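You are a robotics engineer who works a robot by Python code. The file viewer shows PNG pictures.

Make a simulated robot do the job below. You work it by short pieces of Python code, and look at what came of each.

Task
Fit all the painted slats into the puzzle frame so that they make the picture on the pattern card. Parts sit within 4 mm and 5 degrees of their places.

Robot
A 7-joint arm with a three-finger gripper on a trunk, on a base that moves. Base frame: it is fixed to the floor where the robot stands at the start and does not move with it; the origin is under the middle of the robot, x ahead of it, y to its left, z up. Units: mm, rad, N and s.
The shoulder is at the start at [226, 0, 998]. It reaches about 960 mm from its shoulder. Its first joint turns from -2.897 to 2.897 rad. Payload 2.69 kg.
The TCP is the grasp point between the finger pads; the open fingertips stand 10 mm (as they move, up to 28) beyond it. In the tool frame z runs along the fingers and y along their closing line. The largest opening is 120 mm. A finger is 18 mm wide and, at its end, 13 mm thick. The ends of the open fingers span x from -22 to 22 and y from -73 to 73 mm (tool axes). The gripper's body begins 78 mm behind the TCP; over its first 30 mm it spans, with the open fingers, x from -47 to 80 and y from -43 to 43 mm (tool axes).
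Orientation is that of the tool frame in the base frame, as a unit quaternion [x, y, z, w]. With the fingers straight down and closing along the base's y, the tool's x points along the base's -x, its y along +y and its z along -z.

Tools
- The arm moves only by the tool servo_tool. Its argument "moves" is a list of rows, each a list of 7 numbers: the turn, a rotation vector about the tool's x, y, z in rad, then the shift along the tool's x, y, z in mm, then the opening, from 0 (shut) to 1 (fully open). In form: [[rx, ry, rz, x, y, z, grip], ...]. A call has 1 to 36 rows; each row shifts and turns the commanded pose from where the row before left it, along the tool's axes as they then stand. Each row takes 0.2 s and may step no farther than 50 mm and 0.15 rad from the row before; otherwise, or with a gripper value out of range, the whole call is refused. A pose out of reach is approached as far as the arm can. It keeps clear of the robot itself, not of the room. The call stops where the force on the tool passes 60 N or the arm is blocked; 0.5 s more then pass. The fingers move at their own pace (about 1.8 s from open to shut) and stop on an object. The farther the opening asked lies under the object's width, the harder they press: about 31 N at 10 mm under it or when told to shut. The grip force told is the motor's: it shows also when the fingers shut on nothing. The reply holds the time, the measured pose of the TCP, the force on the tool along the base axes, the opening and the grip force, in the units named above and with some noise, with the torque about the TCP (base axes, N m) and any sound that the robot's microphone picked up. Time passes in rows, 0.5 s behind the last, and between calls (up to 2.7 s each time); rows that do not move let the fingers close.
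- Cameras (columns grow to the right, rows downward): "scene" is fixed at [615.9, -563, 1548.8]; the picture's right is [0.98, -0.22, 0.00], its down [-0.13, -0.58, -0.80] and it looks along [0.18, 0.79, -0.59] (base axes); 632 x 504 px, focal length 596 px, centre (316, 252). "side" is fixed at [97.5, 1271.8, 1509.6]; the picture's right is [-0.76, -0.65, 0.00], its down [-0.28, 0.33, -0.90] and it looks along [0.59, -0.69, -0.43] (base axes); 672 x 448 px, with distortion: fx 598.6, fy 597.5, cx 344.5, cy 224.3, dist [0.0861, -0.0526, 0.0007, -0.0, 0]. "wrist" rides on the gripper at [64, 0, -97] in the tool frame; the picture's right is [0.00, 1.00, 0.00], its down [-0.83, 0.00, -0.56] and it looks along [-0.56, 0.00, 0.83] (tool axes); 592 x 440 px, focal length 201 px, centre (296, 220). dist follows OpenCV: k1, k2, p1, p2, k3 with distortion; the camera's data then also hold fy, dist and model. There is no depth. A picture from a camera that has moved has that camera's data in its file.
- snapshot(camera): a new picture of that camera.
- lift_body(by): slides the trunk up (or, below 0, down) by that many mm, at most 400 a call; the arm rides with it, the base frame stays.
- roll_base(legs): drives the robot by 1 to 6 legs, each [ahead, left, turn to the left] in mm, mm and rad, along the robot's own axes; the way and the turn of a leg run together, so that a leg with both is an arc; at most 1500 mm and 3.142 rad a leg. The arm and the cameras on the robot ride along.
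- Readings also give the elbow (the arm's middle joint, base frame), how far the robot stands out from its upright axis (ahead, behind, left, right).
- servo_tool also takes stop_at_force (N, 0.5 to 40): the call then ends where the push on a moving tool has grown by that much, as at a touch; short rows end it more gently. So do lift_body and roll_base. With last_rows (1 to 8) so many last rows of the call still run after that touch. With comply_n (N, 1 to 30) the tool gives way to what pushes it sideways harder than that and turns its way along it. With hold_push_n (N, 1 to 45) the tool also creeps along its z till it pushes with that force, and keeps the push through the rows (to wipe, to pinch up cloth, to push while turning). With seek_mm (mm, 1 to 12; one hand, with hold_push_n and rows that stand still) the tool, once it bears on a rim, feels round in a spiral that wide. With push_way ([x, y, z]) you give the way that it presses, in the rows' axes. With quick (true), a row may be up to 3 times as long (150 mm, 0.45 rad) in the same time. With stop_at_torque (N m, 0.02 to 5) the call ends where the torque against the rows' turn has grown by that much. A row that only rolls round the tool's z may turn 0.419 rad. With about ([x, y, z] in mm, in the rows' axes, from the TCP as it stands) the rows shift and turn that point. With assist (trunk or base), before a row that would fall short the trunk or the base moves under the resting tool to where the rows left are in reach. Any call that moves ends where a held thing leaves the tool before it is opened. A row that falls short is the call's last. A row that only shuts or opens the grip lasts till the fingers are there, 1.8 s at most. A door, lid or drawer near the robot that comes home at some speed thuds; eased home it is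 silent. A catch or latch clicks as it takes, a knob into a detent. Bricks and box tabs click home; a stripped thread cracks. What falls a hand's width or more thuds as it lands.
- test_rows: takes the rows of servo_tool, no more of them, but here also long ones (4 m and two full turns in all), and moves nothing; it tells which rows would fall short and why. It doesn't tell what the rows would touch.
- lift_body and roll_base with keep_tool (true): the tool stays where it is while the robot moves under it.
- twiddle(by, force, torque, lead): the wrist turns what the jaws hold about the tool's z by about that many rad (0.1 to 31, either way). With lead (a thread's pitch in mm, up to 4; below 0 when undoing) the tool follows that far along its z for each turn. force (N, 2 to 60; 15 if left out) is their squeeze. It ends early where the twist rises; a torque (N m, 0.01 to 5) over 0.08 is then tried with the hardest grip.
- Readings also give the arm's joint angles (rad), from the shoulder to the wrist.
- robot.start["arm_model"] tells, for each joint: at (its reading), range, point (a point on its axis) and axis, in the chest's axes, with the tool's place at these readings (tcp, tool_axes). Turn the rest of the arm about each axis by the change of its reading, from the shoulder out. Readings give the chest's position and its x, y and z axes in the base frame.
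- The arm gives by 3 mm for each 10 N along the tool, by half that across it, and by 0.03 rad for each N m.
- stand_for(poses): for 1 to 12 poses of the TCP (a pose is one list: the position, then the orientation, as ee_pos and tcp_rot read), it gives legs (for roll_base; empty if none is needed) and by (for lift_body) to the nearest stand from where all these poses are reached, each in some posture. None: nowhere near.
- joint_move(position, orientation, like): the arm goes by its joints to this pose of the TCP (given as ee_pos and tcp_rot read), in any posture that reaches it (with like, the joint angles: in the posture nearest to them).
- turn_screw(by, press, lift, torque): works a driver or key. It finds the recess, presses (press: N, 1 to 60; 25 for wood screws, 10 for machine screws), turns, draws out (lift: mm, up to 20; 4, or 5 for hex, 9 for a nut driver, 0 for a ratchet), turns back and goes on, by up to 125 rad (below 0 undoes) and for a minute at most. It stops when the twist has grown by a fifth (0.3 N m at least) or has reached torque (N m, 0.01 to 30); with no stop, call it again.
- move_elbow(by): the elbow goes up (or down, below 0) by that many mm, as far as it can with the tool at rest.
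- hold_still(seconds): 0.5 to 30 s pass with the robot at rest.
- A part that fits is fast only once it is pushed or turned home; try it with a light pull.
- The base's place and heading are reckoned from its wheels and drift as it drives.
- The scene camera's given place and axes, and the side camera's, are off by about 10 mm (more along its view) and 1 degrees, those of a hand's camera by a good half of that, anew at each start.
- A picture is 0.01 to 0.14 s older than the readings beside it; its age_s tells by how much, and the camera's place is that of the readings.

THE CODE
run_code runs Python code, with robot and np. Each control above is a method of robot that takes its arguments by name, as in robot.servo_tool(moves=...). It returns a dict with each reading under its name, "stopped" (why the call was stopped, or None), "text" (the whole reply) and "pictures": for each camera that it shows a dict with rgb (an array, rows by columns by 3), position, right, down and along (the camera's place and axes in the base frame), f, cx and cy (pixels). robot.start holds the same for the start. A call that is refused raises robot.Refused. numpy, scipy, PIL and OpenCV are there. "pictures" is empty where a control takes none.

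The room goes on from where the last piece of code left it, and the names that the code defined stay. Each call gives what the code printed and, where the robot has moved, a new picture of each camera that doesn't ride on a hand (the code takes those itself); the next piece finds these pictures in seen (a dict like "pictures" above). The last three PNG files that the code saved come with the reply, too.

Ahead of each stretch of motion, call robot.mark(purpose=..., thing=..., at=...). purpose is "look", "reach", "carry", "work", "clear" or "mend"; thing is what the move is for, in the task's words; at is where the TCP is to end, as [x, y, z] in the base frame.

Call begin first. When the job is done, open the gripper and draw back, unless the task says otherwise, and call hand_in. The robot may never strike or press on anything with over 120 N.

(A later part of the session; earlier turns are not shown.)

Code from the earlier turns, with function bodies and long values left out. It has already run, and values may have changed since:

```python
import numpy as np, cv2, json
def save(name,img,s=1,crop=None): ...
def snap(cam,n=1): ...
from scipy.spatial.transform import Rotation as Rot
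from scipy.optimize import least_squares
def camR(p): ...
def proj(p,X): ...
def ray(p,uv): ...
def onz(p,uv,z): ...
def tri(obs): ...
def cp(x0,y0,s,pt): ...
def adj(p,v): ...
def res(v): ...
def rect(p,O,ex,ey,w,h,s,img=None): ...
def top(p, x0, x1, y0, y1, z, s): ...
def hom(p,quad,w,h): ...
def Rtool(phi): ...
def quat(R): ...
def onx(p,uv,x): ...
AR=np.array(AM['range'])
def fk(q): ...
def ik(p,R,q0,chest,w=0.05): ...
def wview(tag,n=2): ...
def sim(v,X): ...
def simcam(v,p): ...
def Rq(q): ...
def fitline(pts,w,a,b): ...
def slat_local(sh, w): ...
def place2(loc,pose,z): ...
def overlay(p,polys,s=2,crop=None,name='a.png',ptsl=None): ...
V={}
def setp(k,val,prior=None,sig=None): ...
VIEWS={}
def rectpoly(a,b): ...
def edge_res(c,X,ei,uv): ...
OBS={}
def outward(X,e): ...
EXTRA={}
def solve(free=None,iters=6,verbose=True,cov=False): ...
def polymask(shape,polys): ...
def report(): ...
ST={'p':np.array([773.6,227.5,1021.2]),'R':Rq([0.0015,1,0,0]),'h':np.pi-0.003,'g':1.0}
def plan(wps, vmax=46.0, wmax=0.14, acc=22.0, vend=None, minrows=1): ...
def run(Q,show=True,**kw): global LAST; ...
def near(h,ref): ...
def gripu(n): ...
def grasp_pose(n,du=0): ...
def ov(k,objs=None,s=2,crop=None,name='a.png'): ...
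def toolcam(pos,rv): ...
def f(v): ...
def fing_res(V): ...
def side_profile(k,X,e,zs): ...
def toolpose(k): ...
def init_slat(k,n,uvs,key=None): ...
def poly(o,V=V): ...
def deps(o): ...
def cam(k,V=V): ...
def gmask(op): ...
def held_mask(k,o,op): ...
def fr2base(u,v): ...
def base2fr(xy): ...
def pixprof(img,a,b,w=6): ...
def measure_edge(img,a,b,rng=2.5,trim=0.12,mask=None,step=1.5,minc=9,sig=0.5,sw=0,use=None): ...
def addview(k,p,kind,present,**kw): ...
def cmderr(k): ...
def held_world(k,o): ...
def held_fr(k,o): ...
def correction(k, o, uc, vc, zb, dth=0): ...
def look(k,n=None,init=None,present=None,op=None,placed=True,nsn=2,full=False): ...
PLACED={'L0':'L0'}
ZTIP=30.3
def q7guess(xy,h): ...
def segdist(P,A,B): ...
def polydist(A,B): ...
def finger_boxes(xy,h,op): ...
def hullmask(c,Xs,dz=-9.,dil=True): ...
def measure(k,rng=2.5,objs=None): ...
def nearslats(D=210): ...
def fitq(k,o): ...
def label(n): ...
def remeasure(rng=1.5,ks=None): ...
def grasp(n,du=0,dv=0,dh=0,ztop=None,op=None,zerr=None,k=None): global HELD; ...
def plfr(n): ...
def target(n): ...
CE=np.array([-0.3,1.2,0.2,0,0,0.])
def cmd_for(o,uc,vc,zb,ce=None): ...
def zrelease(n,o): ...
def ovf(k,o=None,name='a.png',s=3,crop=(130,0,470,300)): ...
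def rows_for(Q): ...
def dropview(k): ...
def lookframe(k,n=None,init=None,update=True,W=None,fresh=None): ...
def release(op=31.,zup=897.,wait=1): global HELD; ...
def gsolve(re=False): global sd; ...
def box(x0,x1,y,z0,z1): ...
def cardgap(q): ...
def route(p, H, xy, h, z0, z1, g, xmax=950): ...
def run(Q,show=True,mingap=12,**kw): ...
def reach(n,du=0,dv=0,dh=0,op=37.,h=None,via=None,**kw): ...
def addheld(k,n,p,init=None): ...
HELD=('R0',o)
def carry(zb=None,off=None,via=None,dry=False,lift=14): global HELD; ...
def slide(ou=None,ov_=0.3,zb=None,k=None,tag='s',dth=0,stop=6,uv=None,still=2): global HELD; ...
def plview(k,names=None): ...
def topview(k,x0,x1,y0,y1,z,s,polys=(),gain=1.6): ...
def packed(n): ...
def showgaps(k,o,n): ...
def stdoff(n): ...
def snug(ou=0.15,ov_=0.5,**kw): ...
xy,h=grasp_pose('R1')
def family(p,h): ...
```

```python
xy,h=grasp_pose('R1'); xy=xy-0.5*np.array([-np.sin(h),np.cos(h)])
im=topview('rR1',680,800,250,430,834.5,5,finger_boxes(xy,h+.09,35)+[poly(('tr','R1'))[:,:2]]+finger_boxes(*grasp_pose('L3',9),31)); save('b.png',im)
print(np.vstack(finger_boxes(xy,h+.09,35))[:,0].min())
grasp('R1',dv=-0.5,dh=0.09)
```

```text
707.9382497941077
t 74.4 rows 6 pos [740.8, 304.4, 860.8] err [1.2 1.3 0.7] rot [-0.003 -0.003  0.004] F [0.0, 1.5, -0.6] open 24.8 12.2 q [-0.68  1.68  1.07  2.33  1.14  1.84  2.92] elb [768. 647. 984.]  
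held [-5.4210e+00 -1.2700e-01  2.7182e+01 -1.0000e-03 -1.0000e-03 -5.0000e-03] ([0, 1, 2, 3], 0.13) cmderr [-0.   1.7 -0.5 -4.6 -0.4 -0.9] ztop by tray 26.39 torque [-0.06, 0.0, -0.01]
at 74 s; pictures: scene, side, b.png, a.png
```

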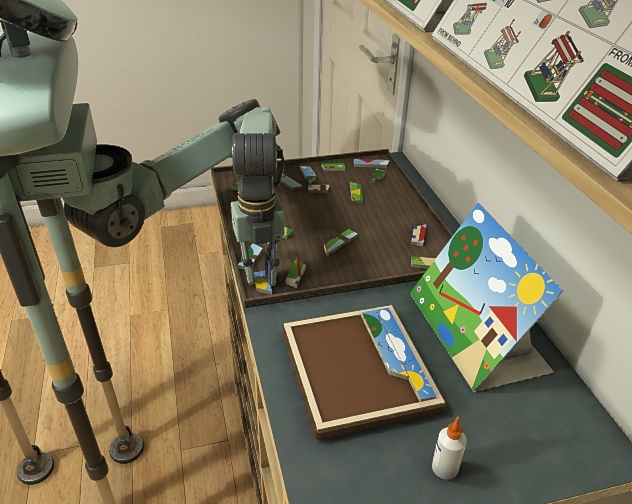

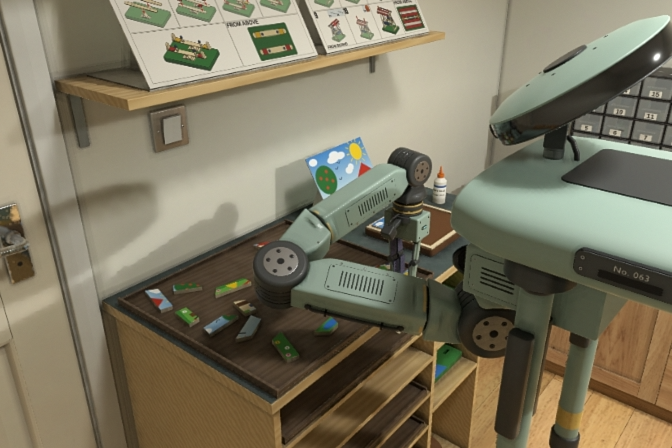

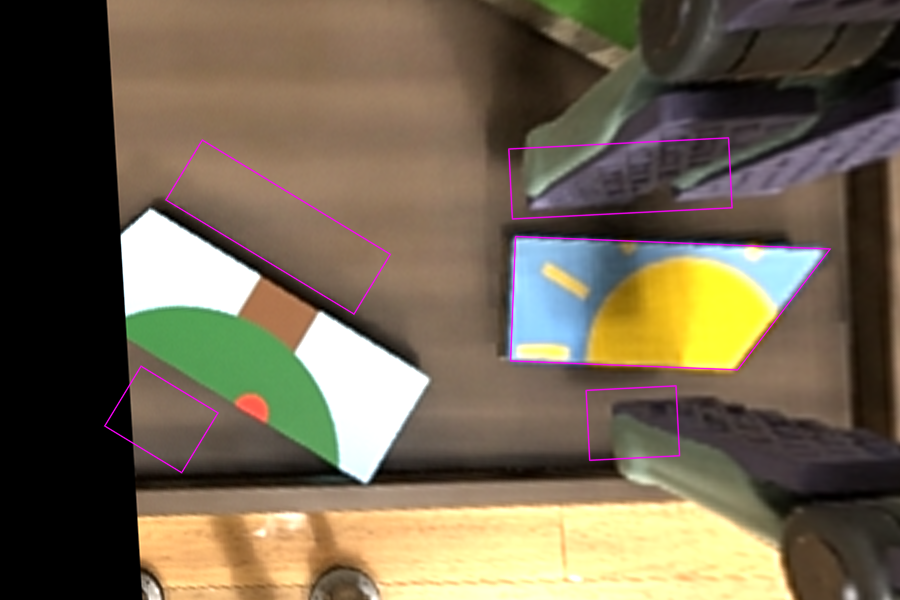

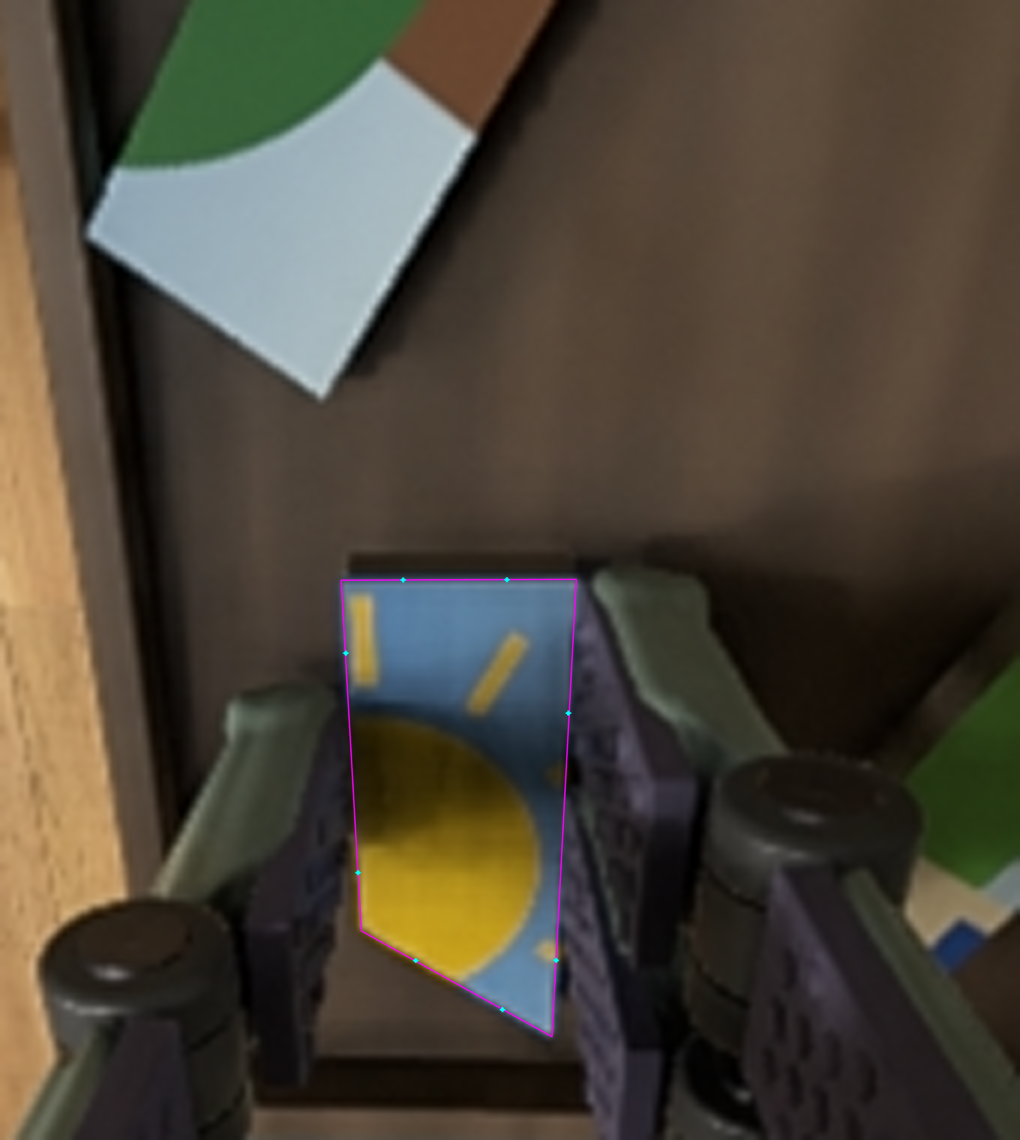

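```python
def tie(n):
    k='g'+n; key='hd'+n+k
    EXTRA['tie'+n]=(lambda V,k=k,key=key:(V[key][2]-(toolpose(k)[0][2]-V['ztray'][0]))/0.2,[key,'cam'+k,'ztray','mount'])
for n in('M0','R0','L1','M1','R1'): tie(n)
_grasp=grasp
def grasp(n,**kw):
    _grasp(n,**kw); tie(n); gsolve(); print('fused',V['hd'+HELD[1][1]].round(3))
gsolve()
for n in('M0','R0','L1','M1','R1'): print(n,V['hd'+n+'g'+n].round(2))
def zrelease(n,o):
    z=9.8-(V['hd'+o[1]][2]+9-ZTIP)
    return max(z,4.9) if (n[0]=='R' or n[1]=='6') else z
CE[:3]=[0,1.4,-0.7]; carry(off=stdoff('R1'),zb=5.4)
```

```text
n 1780 med|r| 0.095 p90 0.314
w 24.872 rowlen 200.06 fdim [220.4  195.53 201.25 176.32] fr [857.5317  59.1629  -1.542 ] zrim 844.18 ztray 833.20 zpl 849.55 t 4.2
M0 [-1.18 -0.19 25.59  0.   -0.   -0.  ]
R0 [-1.54 -0.16 25.27  0.    0.   -0.  ]
L1 [ 2.74 -0.12 26.87  0.    0.    0.  ]
M1 [17.96 -0.27 25.56  0.    0.   -0.  ]
R1 [-5.100e+00 -1.000e-01  2.653e+01 -0.000e+00  0.000e+00 -1.000e-02]
card gap 30.0
t 80.6 rows 29 pos [908.5, -19.1, 881.8] err [ 1.7  0.7 -0.5] rot [-0.003 -0.003  0.002] F [1.0, 0.1, 0.4] open 24.8 12.3 q [0.31 1.96 1.68 0.98 1.19 1.69 0.25] elb [ 779.  318. 1060.]  
held corners [[56.42, 60.61, 5.22], [101.69, 60.45, 5.53], [101.6, 35.58, 5.52], [38.67, 35.81, 5.08]]
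off target du 1.73 dv -2.74 zb 5.34 yaw -0.0037 tips over floor 10.60 right rim gap -1.07 bottom gap 123.74 cmderr [ 1.   0.5 -0.7 -3.2 -1.  -2.2] hd [-5.3460e+00 -7.1000e-02  2.6542e+01 -1.0000e-03  4.0000e-03 -4.0000e-03] ([0, 1, 2], 0.13)
packed du 1.98
at 81 s; pictures: scene, side, a.png
```

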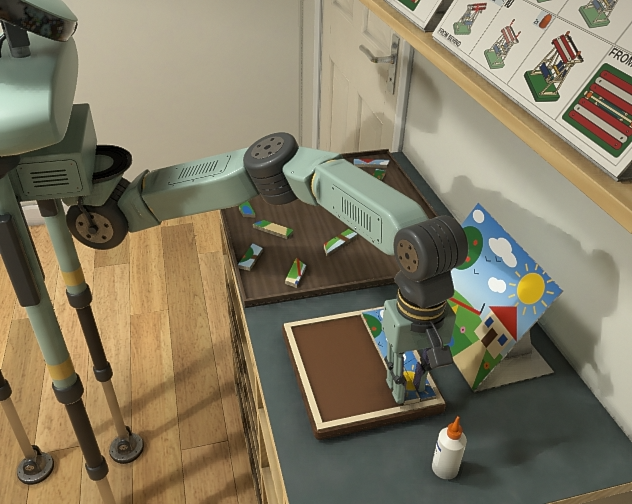

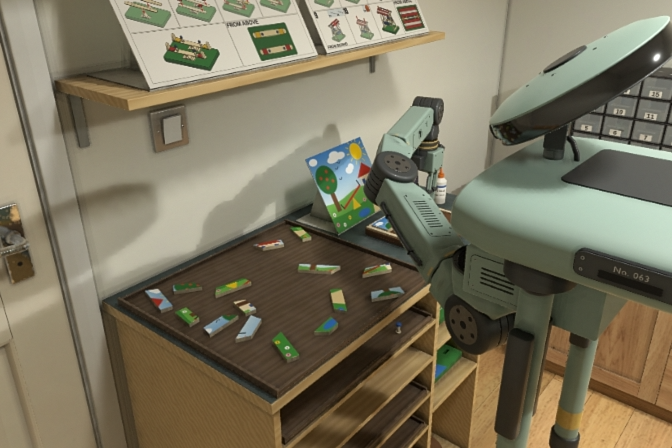

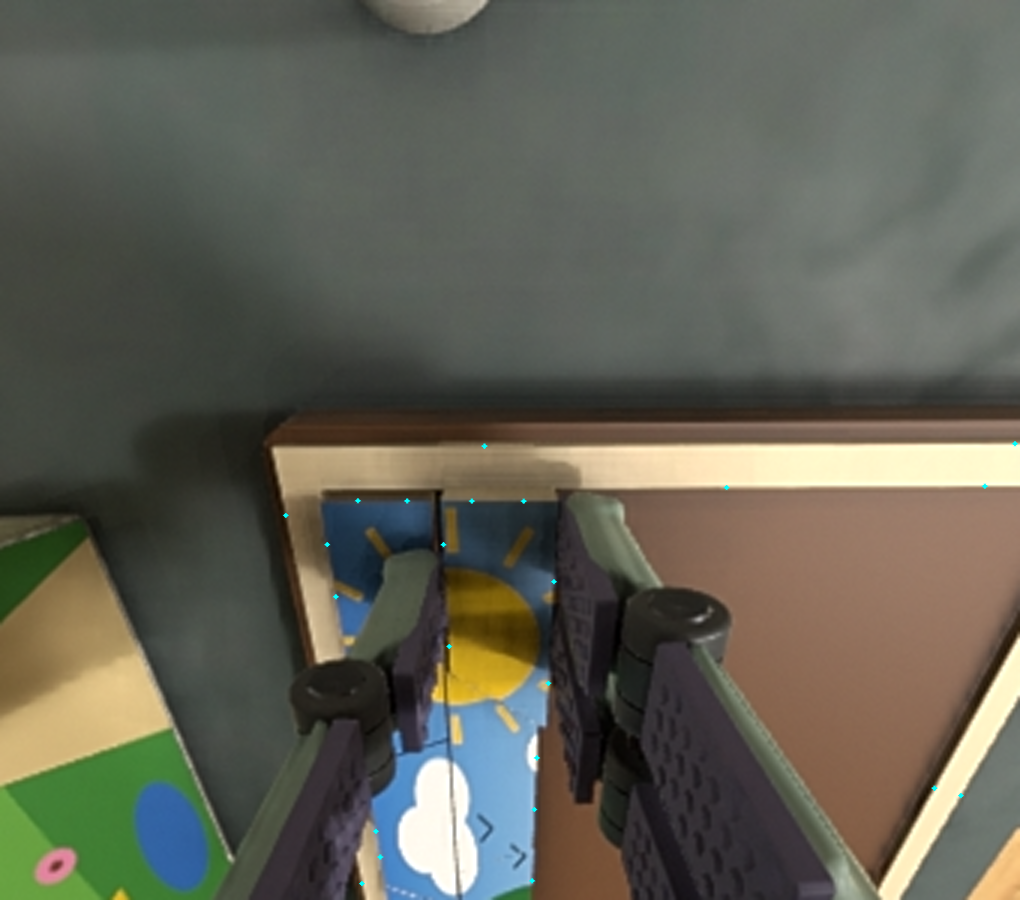

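```python
snug(ou=0.1,ov_=0.6,zb=4.9)
```

```text
move [ 3.299  2.174 -0.438  0.004]
t 81.6 rows 4 pos [912.4, -16.0, 882.5] err [2.3 1.6 0.6] rot [-0.004 -0.001  0.004] F [0.1, -0.1, -0.2] open 24.8 12.0 q [0.3  1.96 1.68 0.98 1.19 1.69 0.25] elb [ 781.  316. 1057.]  
meanF [0.14, -0.15, -0.02] torque [0.01, -0.03, 0.01]
held corners [[53.35, 63.42, 4.91], [98.62, 63.67, 5.31], [98.75, 38.8, 5.31], [35.83, 38.45, 4.76]]
off target du -1.14 dv 0.23 zb 5.07 yaw 0.0055 tips over floor 10.40 right rim gap 1.87 bottom gap 126.61 cmderr [ 0.6  1.4 -0.5 -2.8 -0.6  2.8] hd [-5.3220e+00 -5.5000e-02  2.6615e+01 -0.0000e+00  6.0000e-03 -4.0000e-03] ([0, 1, 2, 3], 0.45)
packed du -0.98
at 82 s; pictures: scene, side, a.png
```

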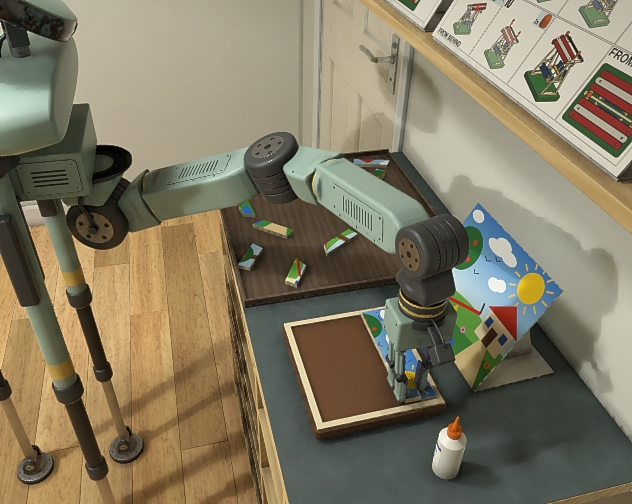

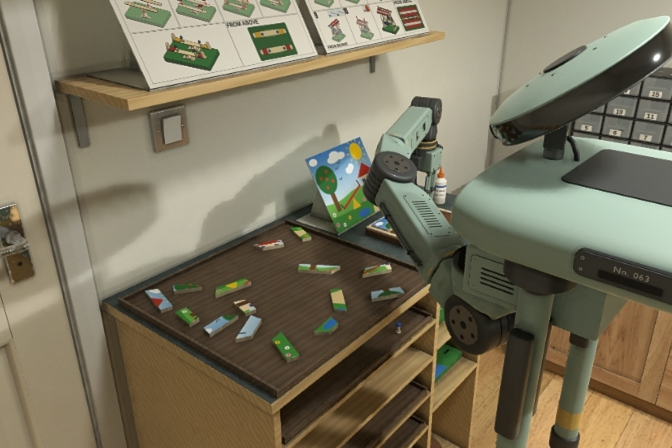

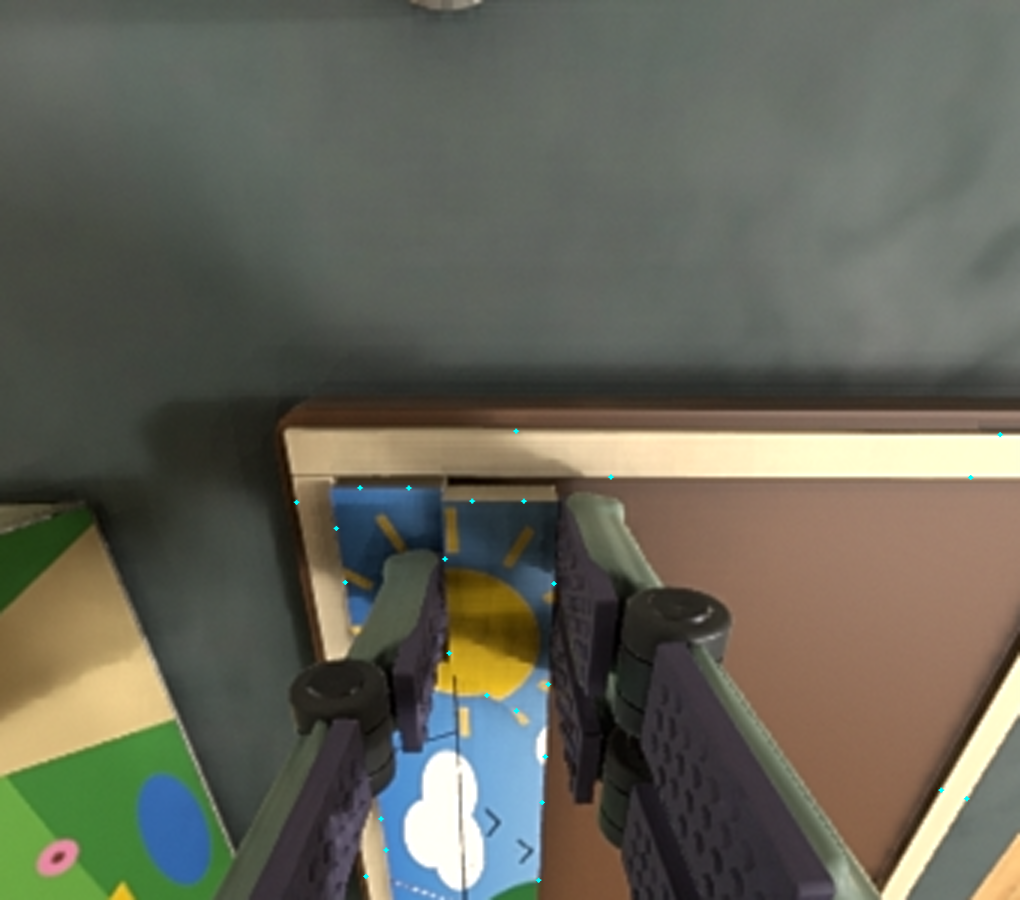

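```python
release(); gsolve()
for m in PLACED: print(m,plfr(m).round(2).tolist())
```

```text
t 83.1 rows 4 pos [911.9, -18.2, 897.0] err [ 1.8 -0.6  0. ] rot [-0.004 -0.004  0.004] F [-0.4, 0.0, 0.1] open 31.3 0.0 q [0.32 1.97 1.67 0.95 1.18 1.72 0.26] elb [ 776.  314. 1067.]  
placed [[53.81, 61.94], [99.05, 63.66], [99.99, 38.8], [37.11, 36.42]] ([1, 2], 0.11) half [100.62  88.16]
n 1876 med|r| 0.093 p90 0.308
w 24.873 rowlen 200.04 fdim [220.39 195.53 201.26 176.32] fr [857.528   59.166   -1.5422] zrim 844.22 ztray 833.24 zpl 849.58 t 3.9
L0 [[-100.66, 87.68], [-36.05, 87.83], [-50.01, 62.92], [-100.6, 62.81]]
M0 [[-35.87, 87.71], [20.23, 87.72], [30.08, 62.85], [-49.86, 62.84]]
R0 [[20.83, 87.77], [99.93, 88.06], [100.04, 63.19], [30.78, 62.93]]
L1 [[-99.76, 62.09], [-27.69, 62.27], [-15.74, 37.43], [-99.69, 37.21]]
M1 [[-29.03, 62.64], [53.98, 62.48], [36.31, 37.64], [-17.14, 37.75]]
R1 [[53.92, 61.95], [99.06, 63.66], [99.99, 38.81], [37.27, 36.43]]
at 83 s; pictures: scene, side, b.png
```

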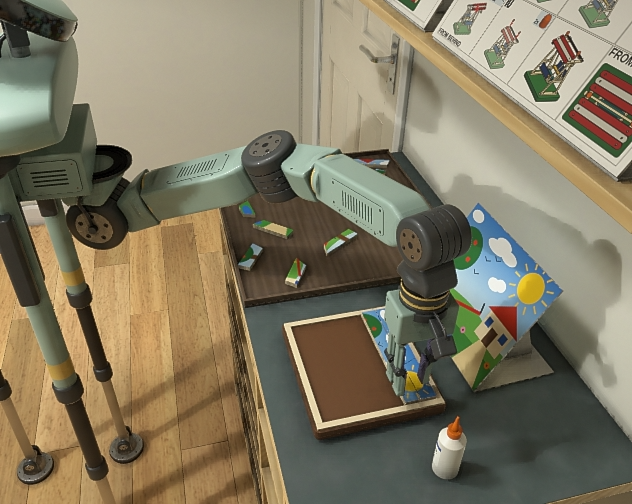

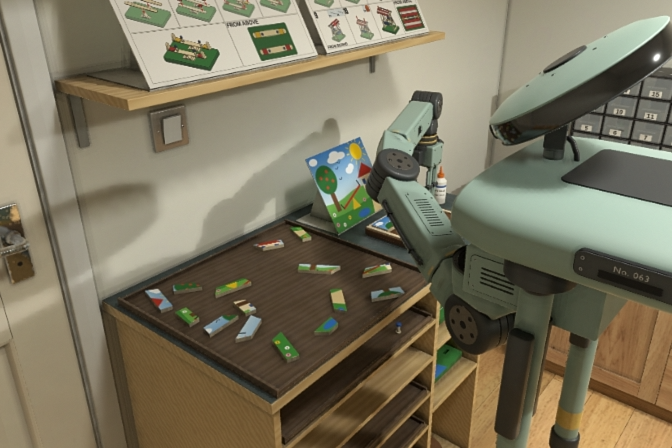

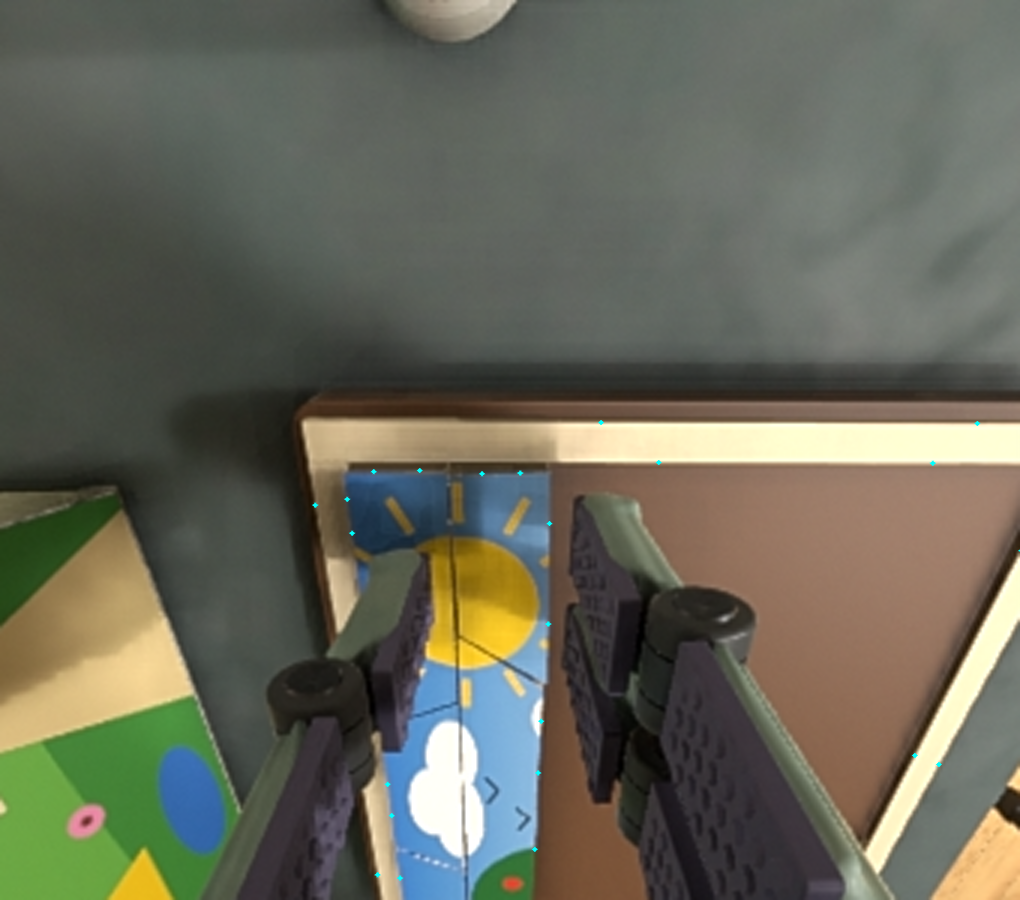

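```python
def frview(p,u0=-115,u1=115,v0=-100,v1=100,s=5,z=None,gain=1.3):
    z=V['zpl'][0] if z is None else z; O=np.r_[fr2base(u0,v1),z]; ex=np.r_[fr2base(u0+1,v1),z]-O; ey=np.r_[fr2base(u0,v1-1),z]-O
    return rect(p,O,ex,ey,u1-u0,v1-v0,s)*gain
def kview(k): return cam(k)|{'rgb':VIEWS[k]['p']['rgb']}
save('a.png',frview(kview('dR1'),-20,115,20,100,9))
save('b.png',snap('scene',4)['rgb']*1.3,12,(370,345,455,420))
```

```text
at 83 s; pictures: a.png, b.png
```

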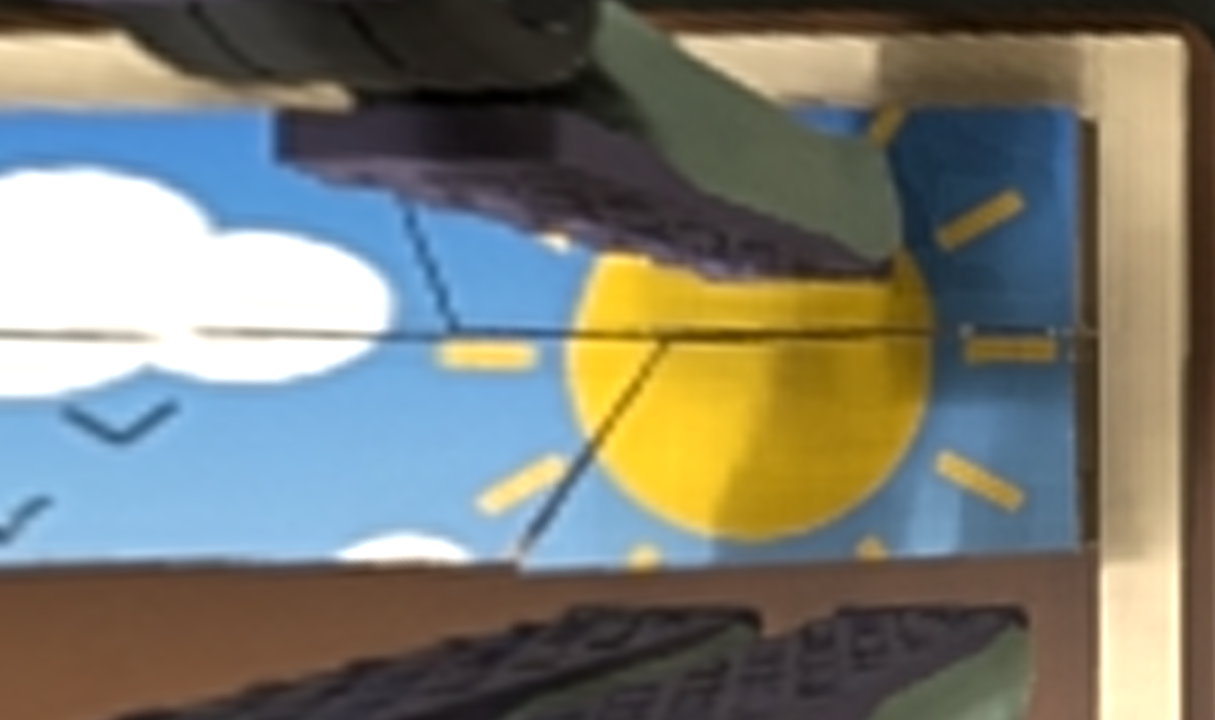

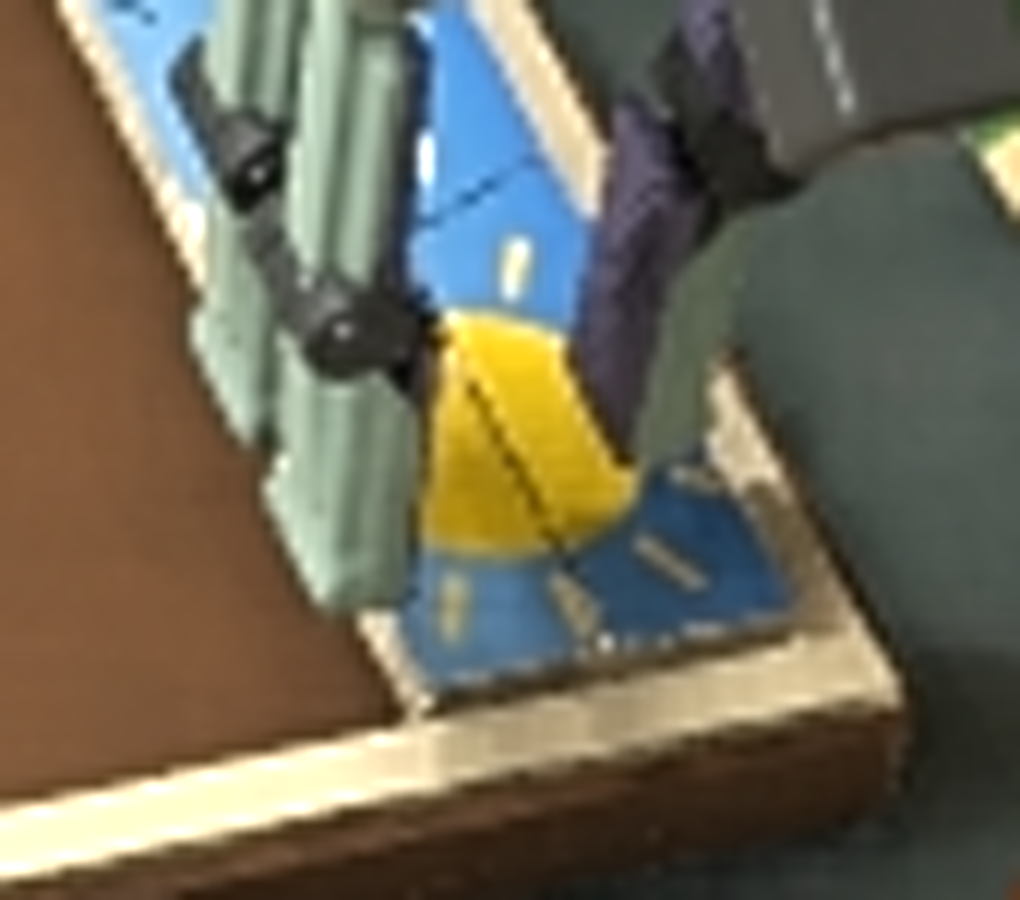

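```python
def stdoff(n):
    uc,vc,s=target(n); w=V['w'][0]; r_=int(n[1])
    low=min(plfr(c+str(r_-1))[2:,1].min() for c in'LMR'); dv=min(low-(vc+w/2),0)-2.9
    return (2.5,dv) if n[0]=='L' else (-dv*s+3.0*np.hypot(1,s),dv)
reach('L2')
```

```text
t 87.2 rows 18 pos [1083.5, 644.0, 880.2] err [-0.4  1.3  1.4] rot [-0.004  0.003  0.   ] F [0.3, -0.1, 0.0] open 37.0 0.1 q [-0.82  1.83  1.46  0.98  1.41  1.8   1.95] elb [ 733.  680. 1026.]  
fit ([0, 1, 2, 3], 0.7) cmderr [-0.3  2.5  0.6 -2.9  1.3  0.2] camd [0.8 1.3 0.4]
at 87 s; pictures: scene, side, a.png
```

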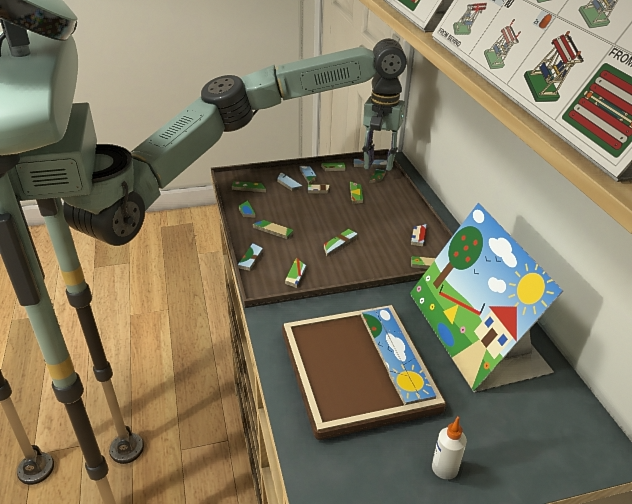

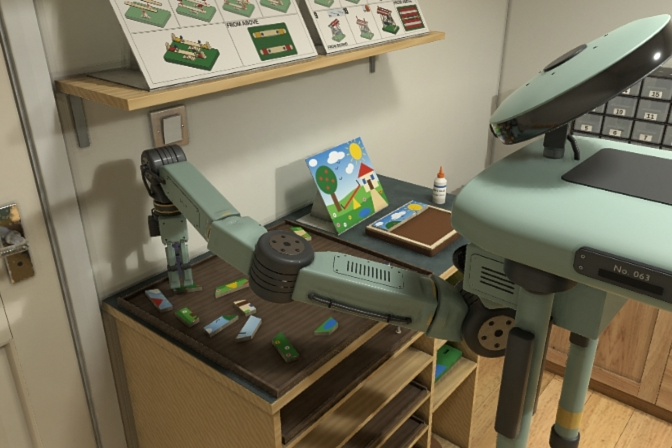

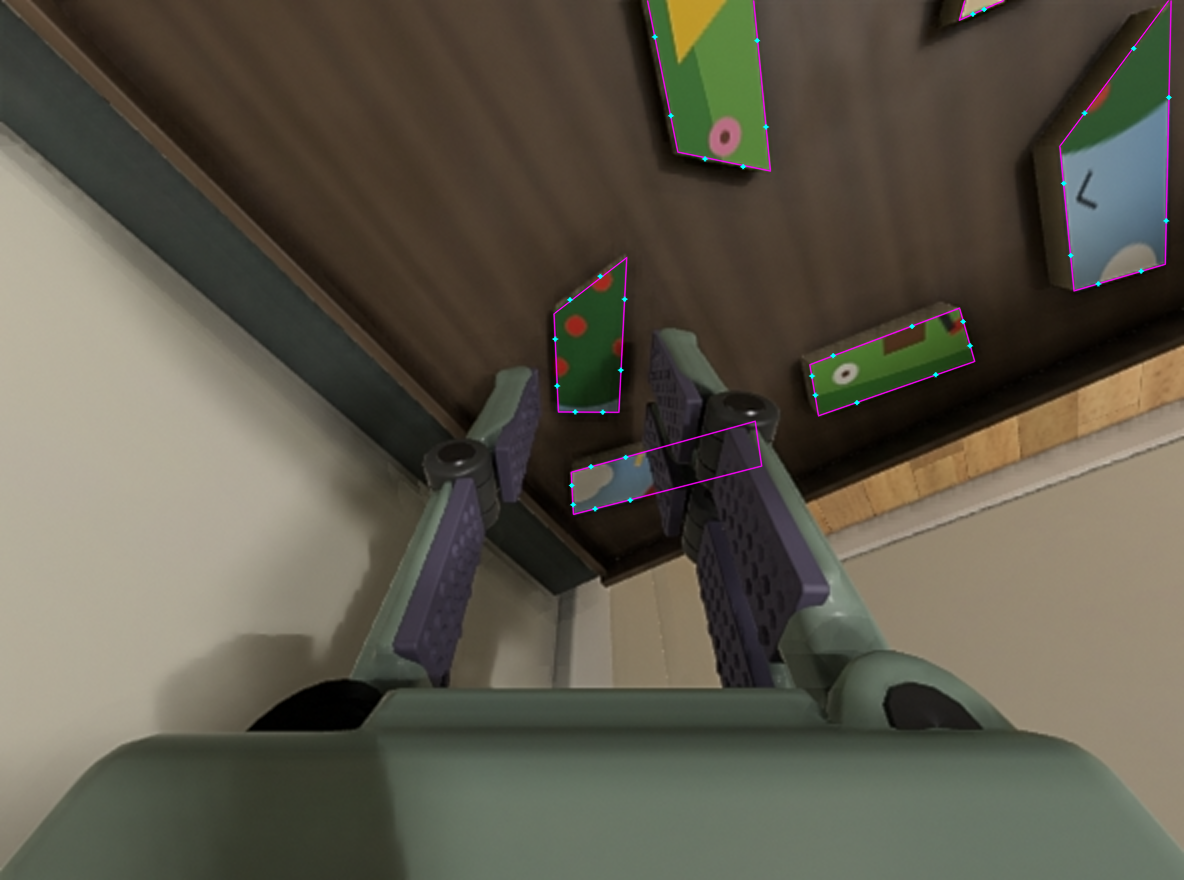

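```python
def refine(n):
    o=('tr',n); P=np.r_[V['tr'+n][:2],833]
    for k in list(VIEWS):
        if (k,o) in OBS and np.linalg.norm(cam(k)['position']-P)>260:
            OBS.pop((k,o)); VIEWS[k]['present'].pop(n,None)
    for k in VIEWS:
        if VIEWS[k]['present'].get(n)=='tr' and VIEWS[k]['kind']=='wrist' and np.linalg.norm(cam(k)['position']-P)<=260: measure(k,1.5,[o])
    gsolve(); k='r'+n; measure(k,1.5); solve(['cam'+k,'tr'+n,'sh'+n],verbose=False); print(n,V['sh'+n].round(2),fitq(k,o),cmderr(k).round(1))
refine('L2')
grasp('L2',du=3)
```

```text
n 1886 med|r| 0.093 p90 0.3
w 24.860 rowlen 199.93 fdim [220.39 195.52 201.26 176.32] fr [857.5292  59.1795  -1.5421] zrim 844.18 ztray 833.20 zpl 849.58 t 4.3
L2 [-24.88  15.74  34.01 -24.87] ([0, 1, 2, 3], 0.28) [-0.4  2.4  0.4 -3.   1.6  0.1]
t 89.3 rows 7 pos [1082.7, 638.4, 857.8] err [ 0.4  1.3 -0.6] rot [-0.002 -0.001  0.   ] F [0.4, 0.1, -0.1] open 24.5 14.4 q [-0.84  1.8   1.47  1.04  1.42  1.77  1.92] elb [ 731.  686. 1015.]  
held [ 1.9210e+00 -1.0500e-01  2.4705e+01 -1.0000e-03  0.0000e+00 -6.0000e-03] ([0, 1, 2, 3], 0.09) cmderr [-0.1  2.8 -0.8 -0.  -0.8 -1.7] ztop by tray 24.38 torque [0.02, -0.04, 0.0]
n 1922 med|r| 0.093 p90 0.301
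w 24.854 rowlen 199.94 fdim [220.39 195.52 201.26 176.32] fr [857.5279  59.1849  -1.5422] zrim 844.14 ztray 833.16 zpl 849.55 t 4.3
fused [ 2.0020e+00 -1.0000e-01  2.4538e+01 -0.0000e+00  1.0000e-03 -6.0000e-03]
at 89 s; pictures: scene, side, a.png
```

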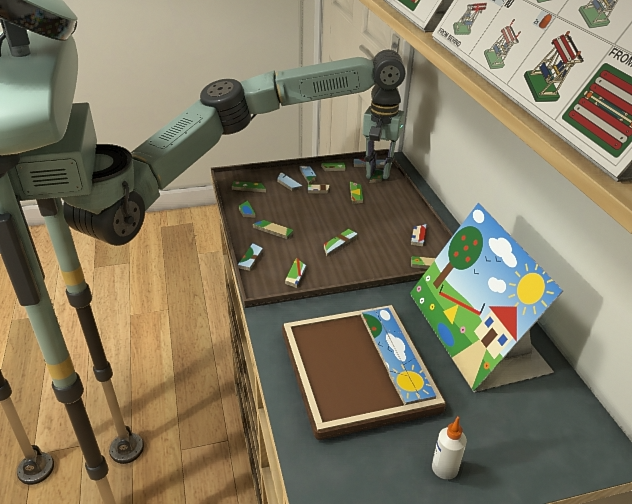

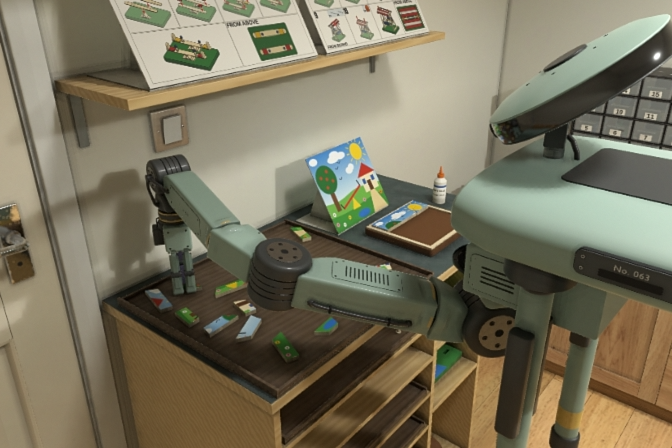

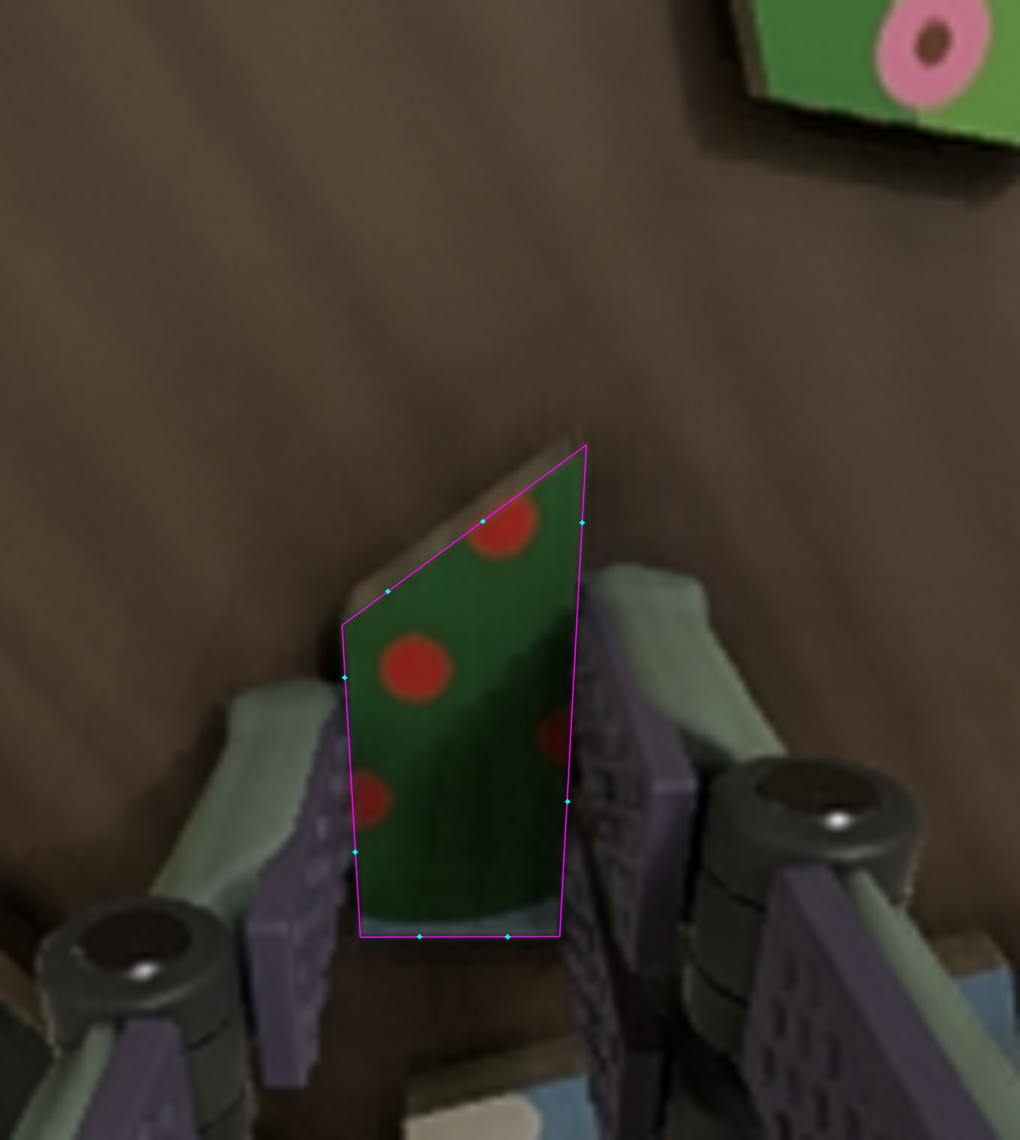

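```python
def zrelease(n,o):
    z=9.65-(V['hd'+o[1]][2]+9-ZTIP)
    return max(z,4.8) if (n[0]=='R' or n[1]=='6') else z
CE[:3]=[0.3,1.4,-0.5]; carry(off=stdoff('L2'),zb=zrelease(*HELD)+0.4)
```

```text
t 93.7 rows 19 pos [877.0, 134.3, 881.1] err [ 0.9  0.7 -0.4] rot [-0.003  0.003  0.002] F [0.3, 0.4, -0.3] open 24.5 14.5 q [-0.22  1.98  1.47  1.62  1.15  1.64  0.1 ] elb [ 802.  484. 1075.]  
held corners [[-98.28, 33.35, 6.51], [-57.68, 33.4, 6.71], [-39.44, 8.56, 6.88], [-98.25, 8.5, 6.59]]
off target du 2.36 dv -5.07 zb 6.67 yaw 0.0011 tips over floor 10.01 right rim gap 140.07 bottom gap 96.66 cmderr [ 0.3  1.7 -0.5 -3.   2.9  0.5] hd [ 2.0660e+00 -2.2000e-02  2.4643e+01 -0.0000e+00  2.0000e-03 -7.0000e-03] ([0, 1, 2, 3], 0.17)
packed du 2.36
at 94 s; pictures: scene, side, a.png
```

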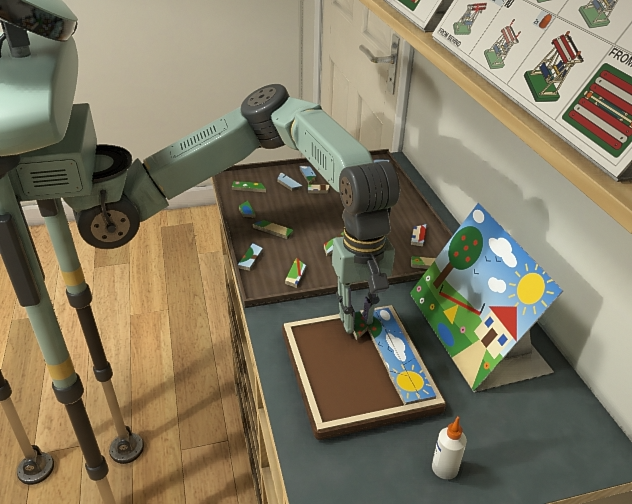

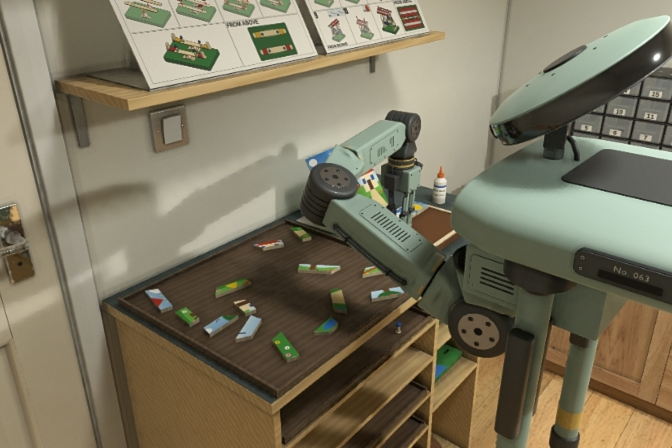

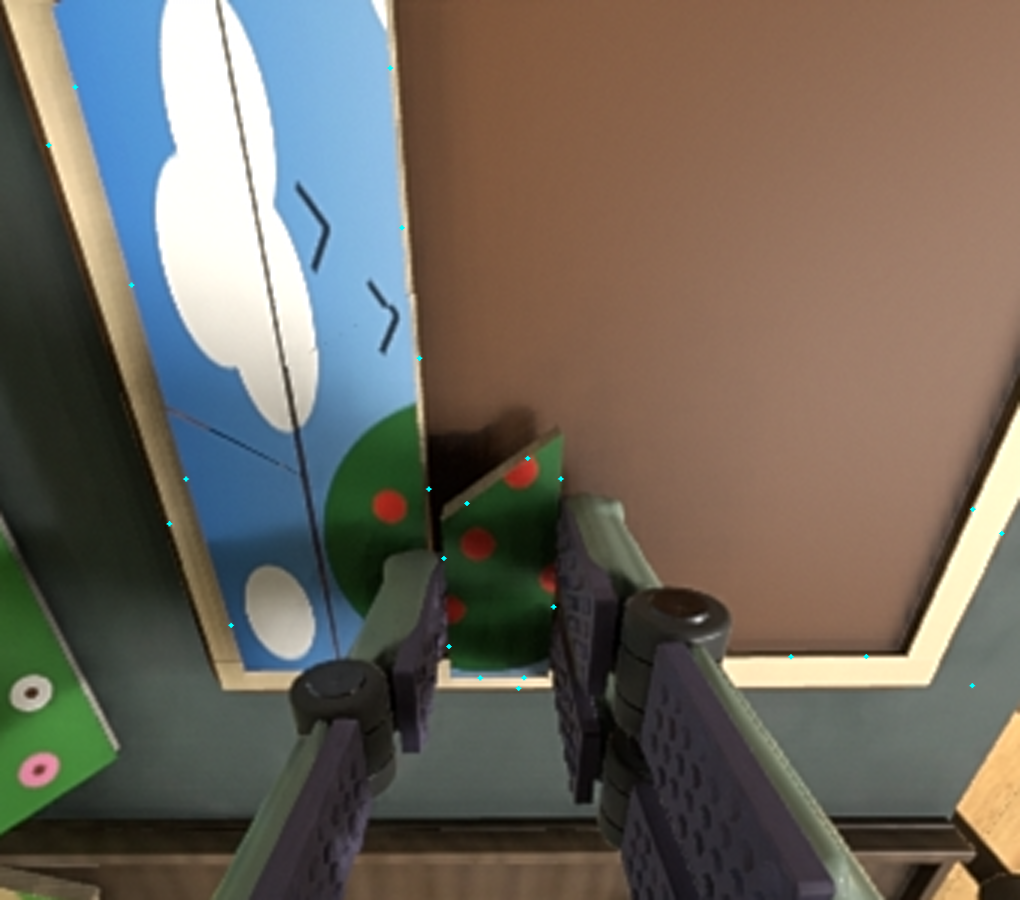

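```python
snug(ou=-0.6,ov_=0.7)
```

```text
move [ 5.725e+00  1.926e+00 -3.630e-01 -1.000e-03]
t 94.8 rows 4 pos [881.9, 137.2, 879.6] err [ 0.1  1.6 -1.5] rot [-0.003  0.003  0.003] F [-0.1, -0.2, 0.0] open 24.5 15.2 q [-0.22  1.98  1.47  1.61  1.16  1.65  0.12] elb [ 802.  487. 1073.]  
meanF [-0.06, -0.23, -0.12] torque [-0.04, -0.04, -0.03]
held corners [[-100.34, 38.73, 5.99], [-59.75, 38.77, 6.22], [-41.52, 13.93, 6.39], [-100.32, 13.87, 6.06]]
off target du 0.29 dv 0.30 zb 6.17 yaw 0.0009 tips over floor 9.53 right rim gap 142.14 bottom gap 102.03 cmderr [-0.1  2.1 -0.7 -3.1  2.7  1.8] hd [ 2.1540e+00 -2.0000e-02  2.4671e+01 -0.0000e+00  3.0000e-03 -7.0000e-03] ([0, 1, 2, 3], 0.14)
packed du 0.29
at 95 s; pictures: scene, side, a.png
```

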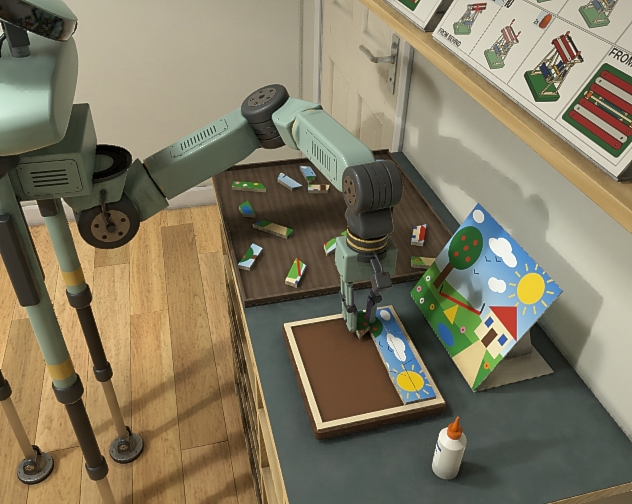

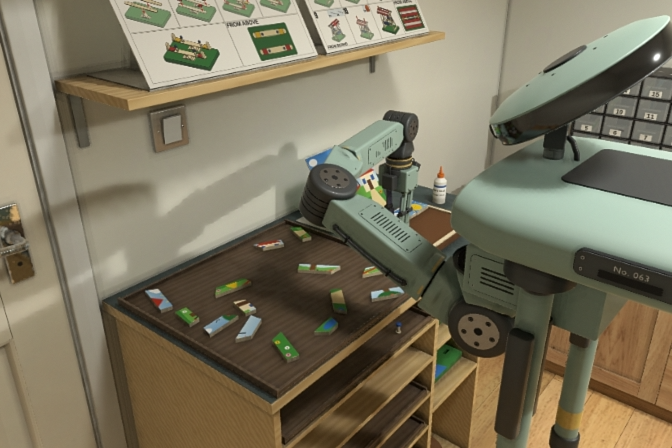

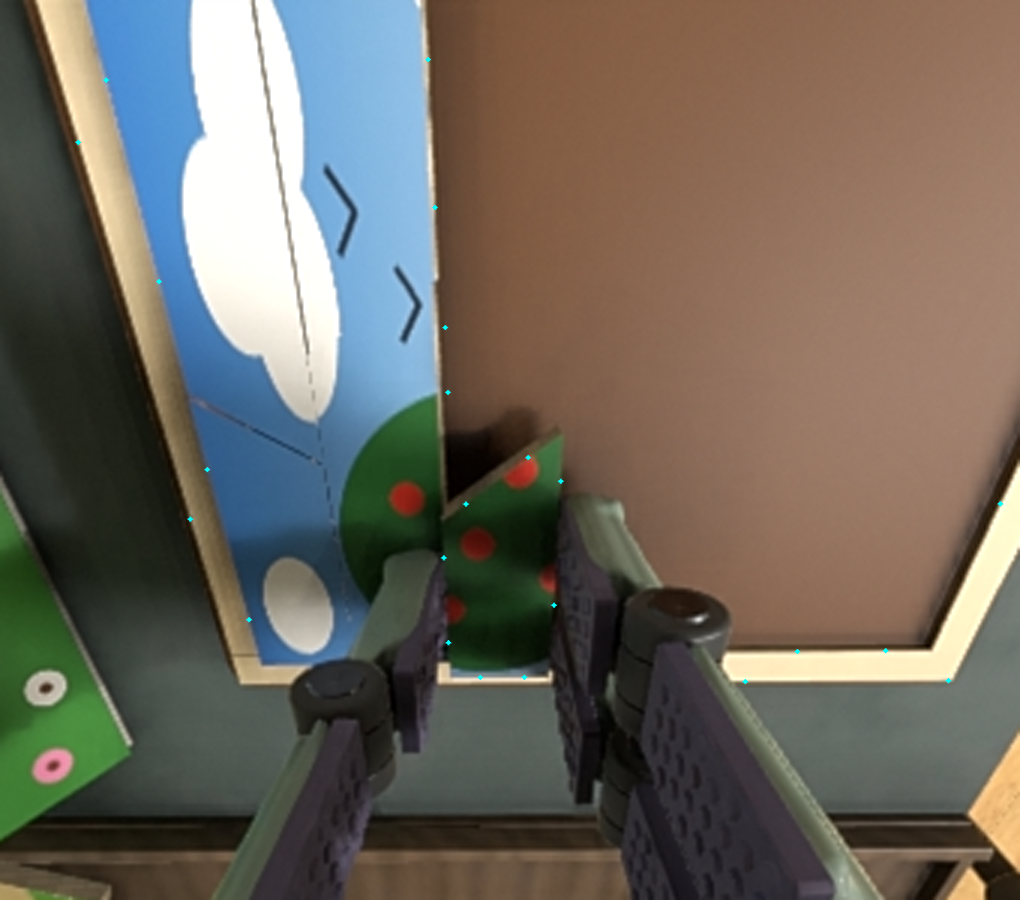

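```python
release(); gsolve()
save('a.png',frview(kview('dL2'),-115,20,0,100,8))
```

```text
t 96.3 rows 4 pos [882.9, 135.6, 896.2] err [ 1.1  0.  -0.8] rot [-0.006  0.006  0.003] F [0.3, -0.3, -0.1] open 31.3 0.0 q [-0.22  2.    1.45  1.59  1.14  1.67  0.13] elb [ 795.  484. 1083.]  
placed [[-99.76, 39.36], [-59.18, 38.11], [-41.75, 12.71], [-100.53, 14.52]] ([1, 2, 3], 0.31) half [100.63  88.16]
n 2036 med|r| 0.092 p90 0.289
w 24.850 rowlen 199.90 fdim [220.39 195.52 201.25 176.33] fr [857.5252  59.1835  -1.5423] zrim 844.22 ztray 833.23 zpl 849.58 t 5.8
at 96 s; pictures: scene, side, b.png, a.png
```

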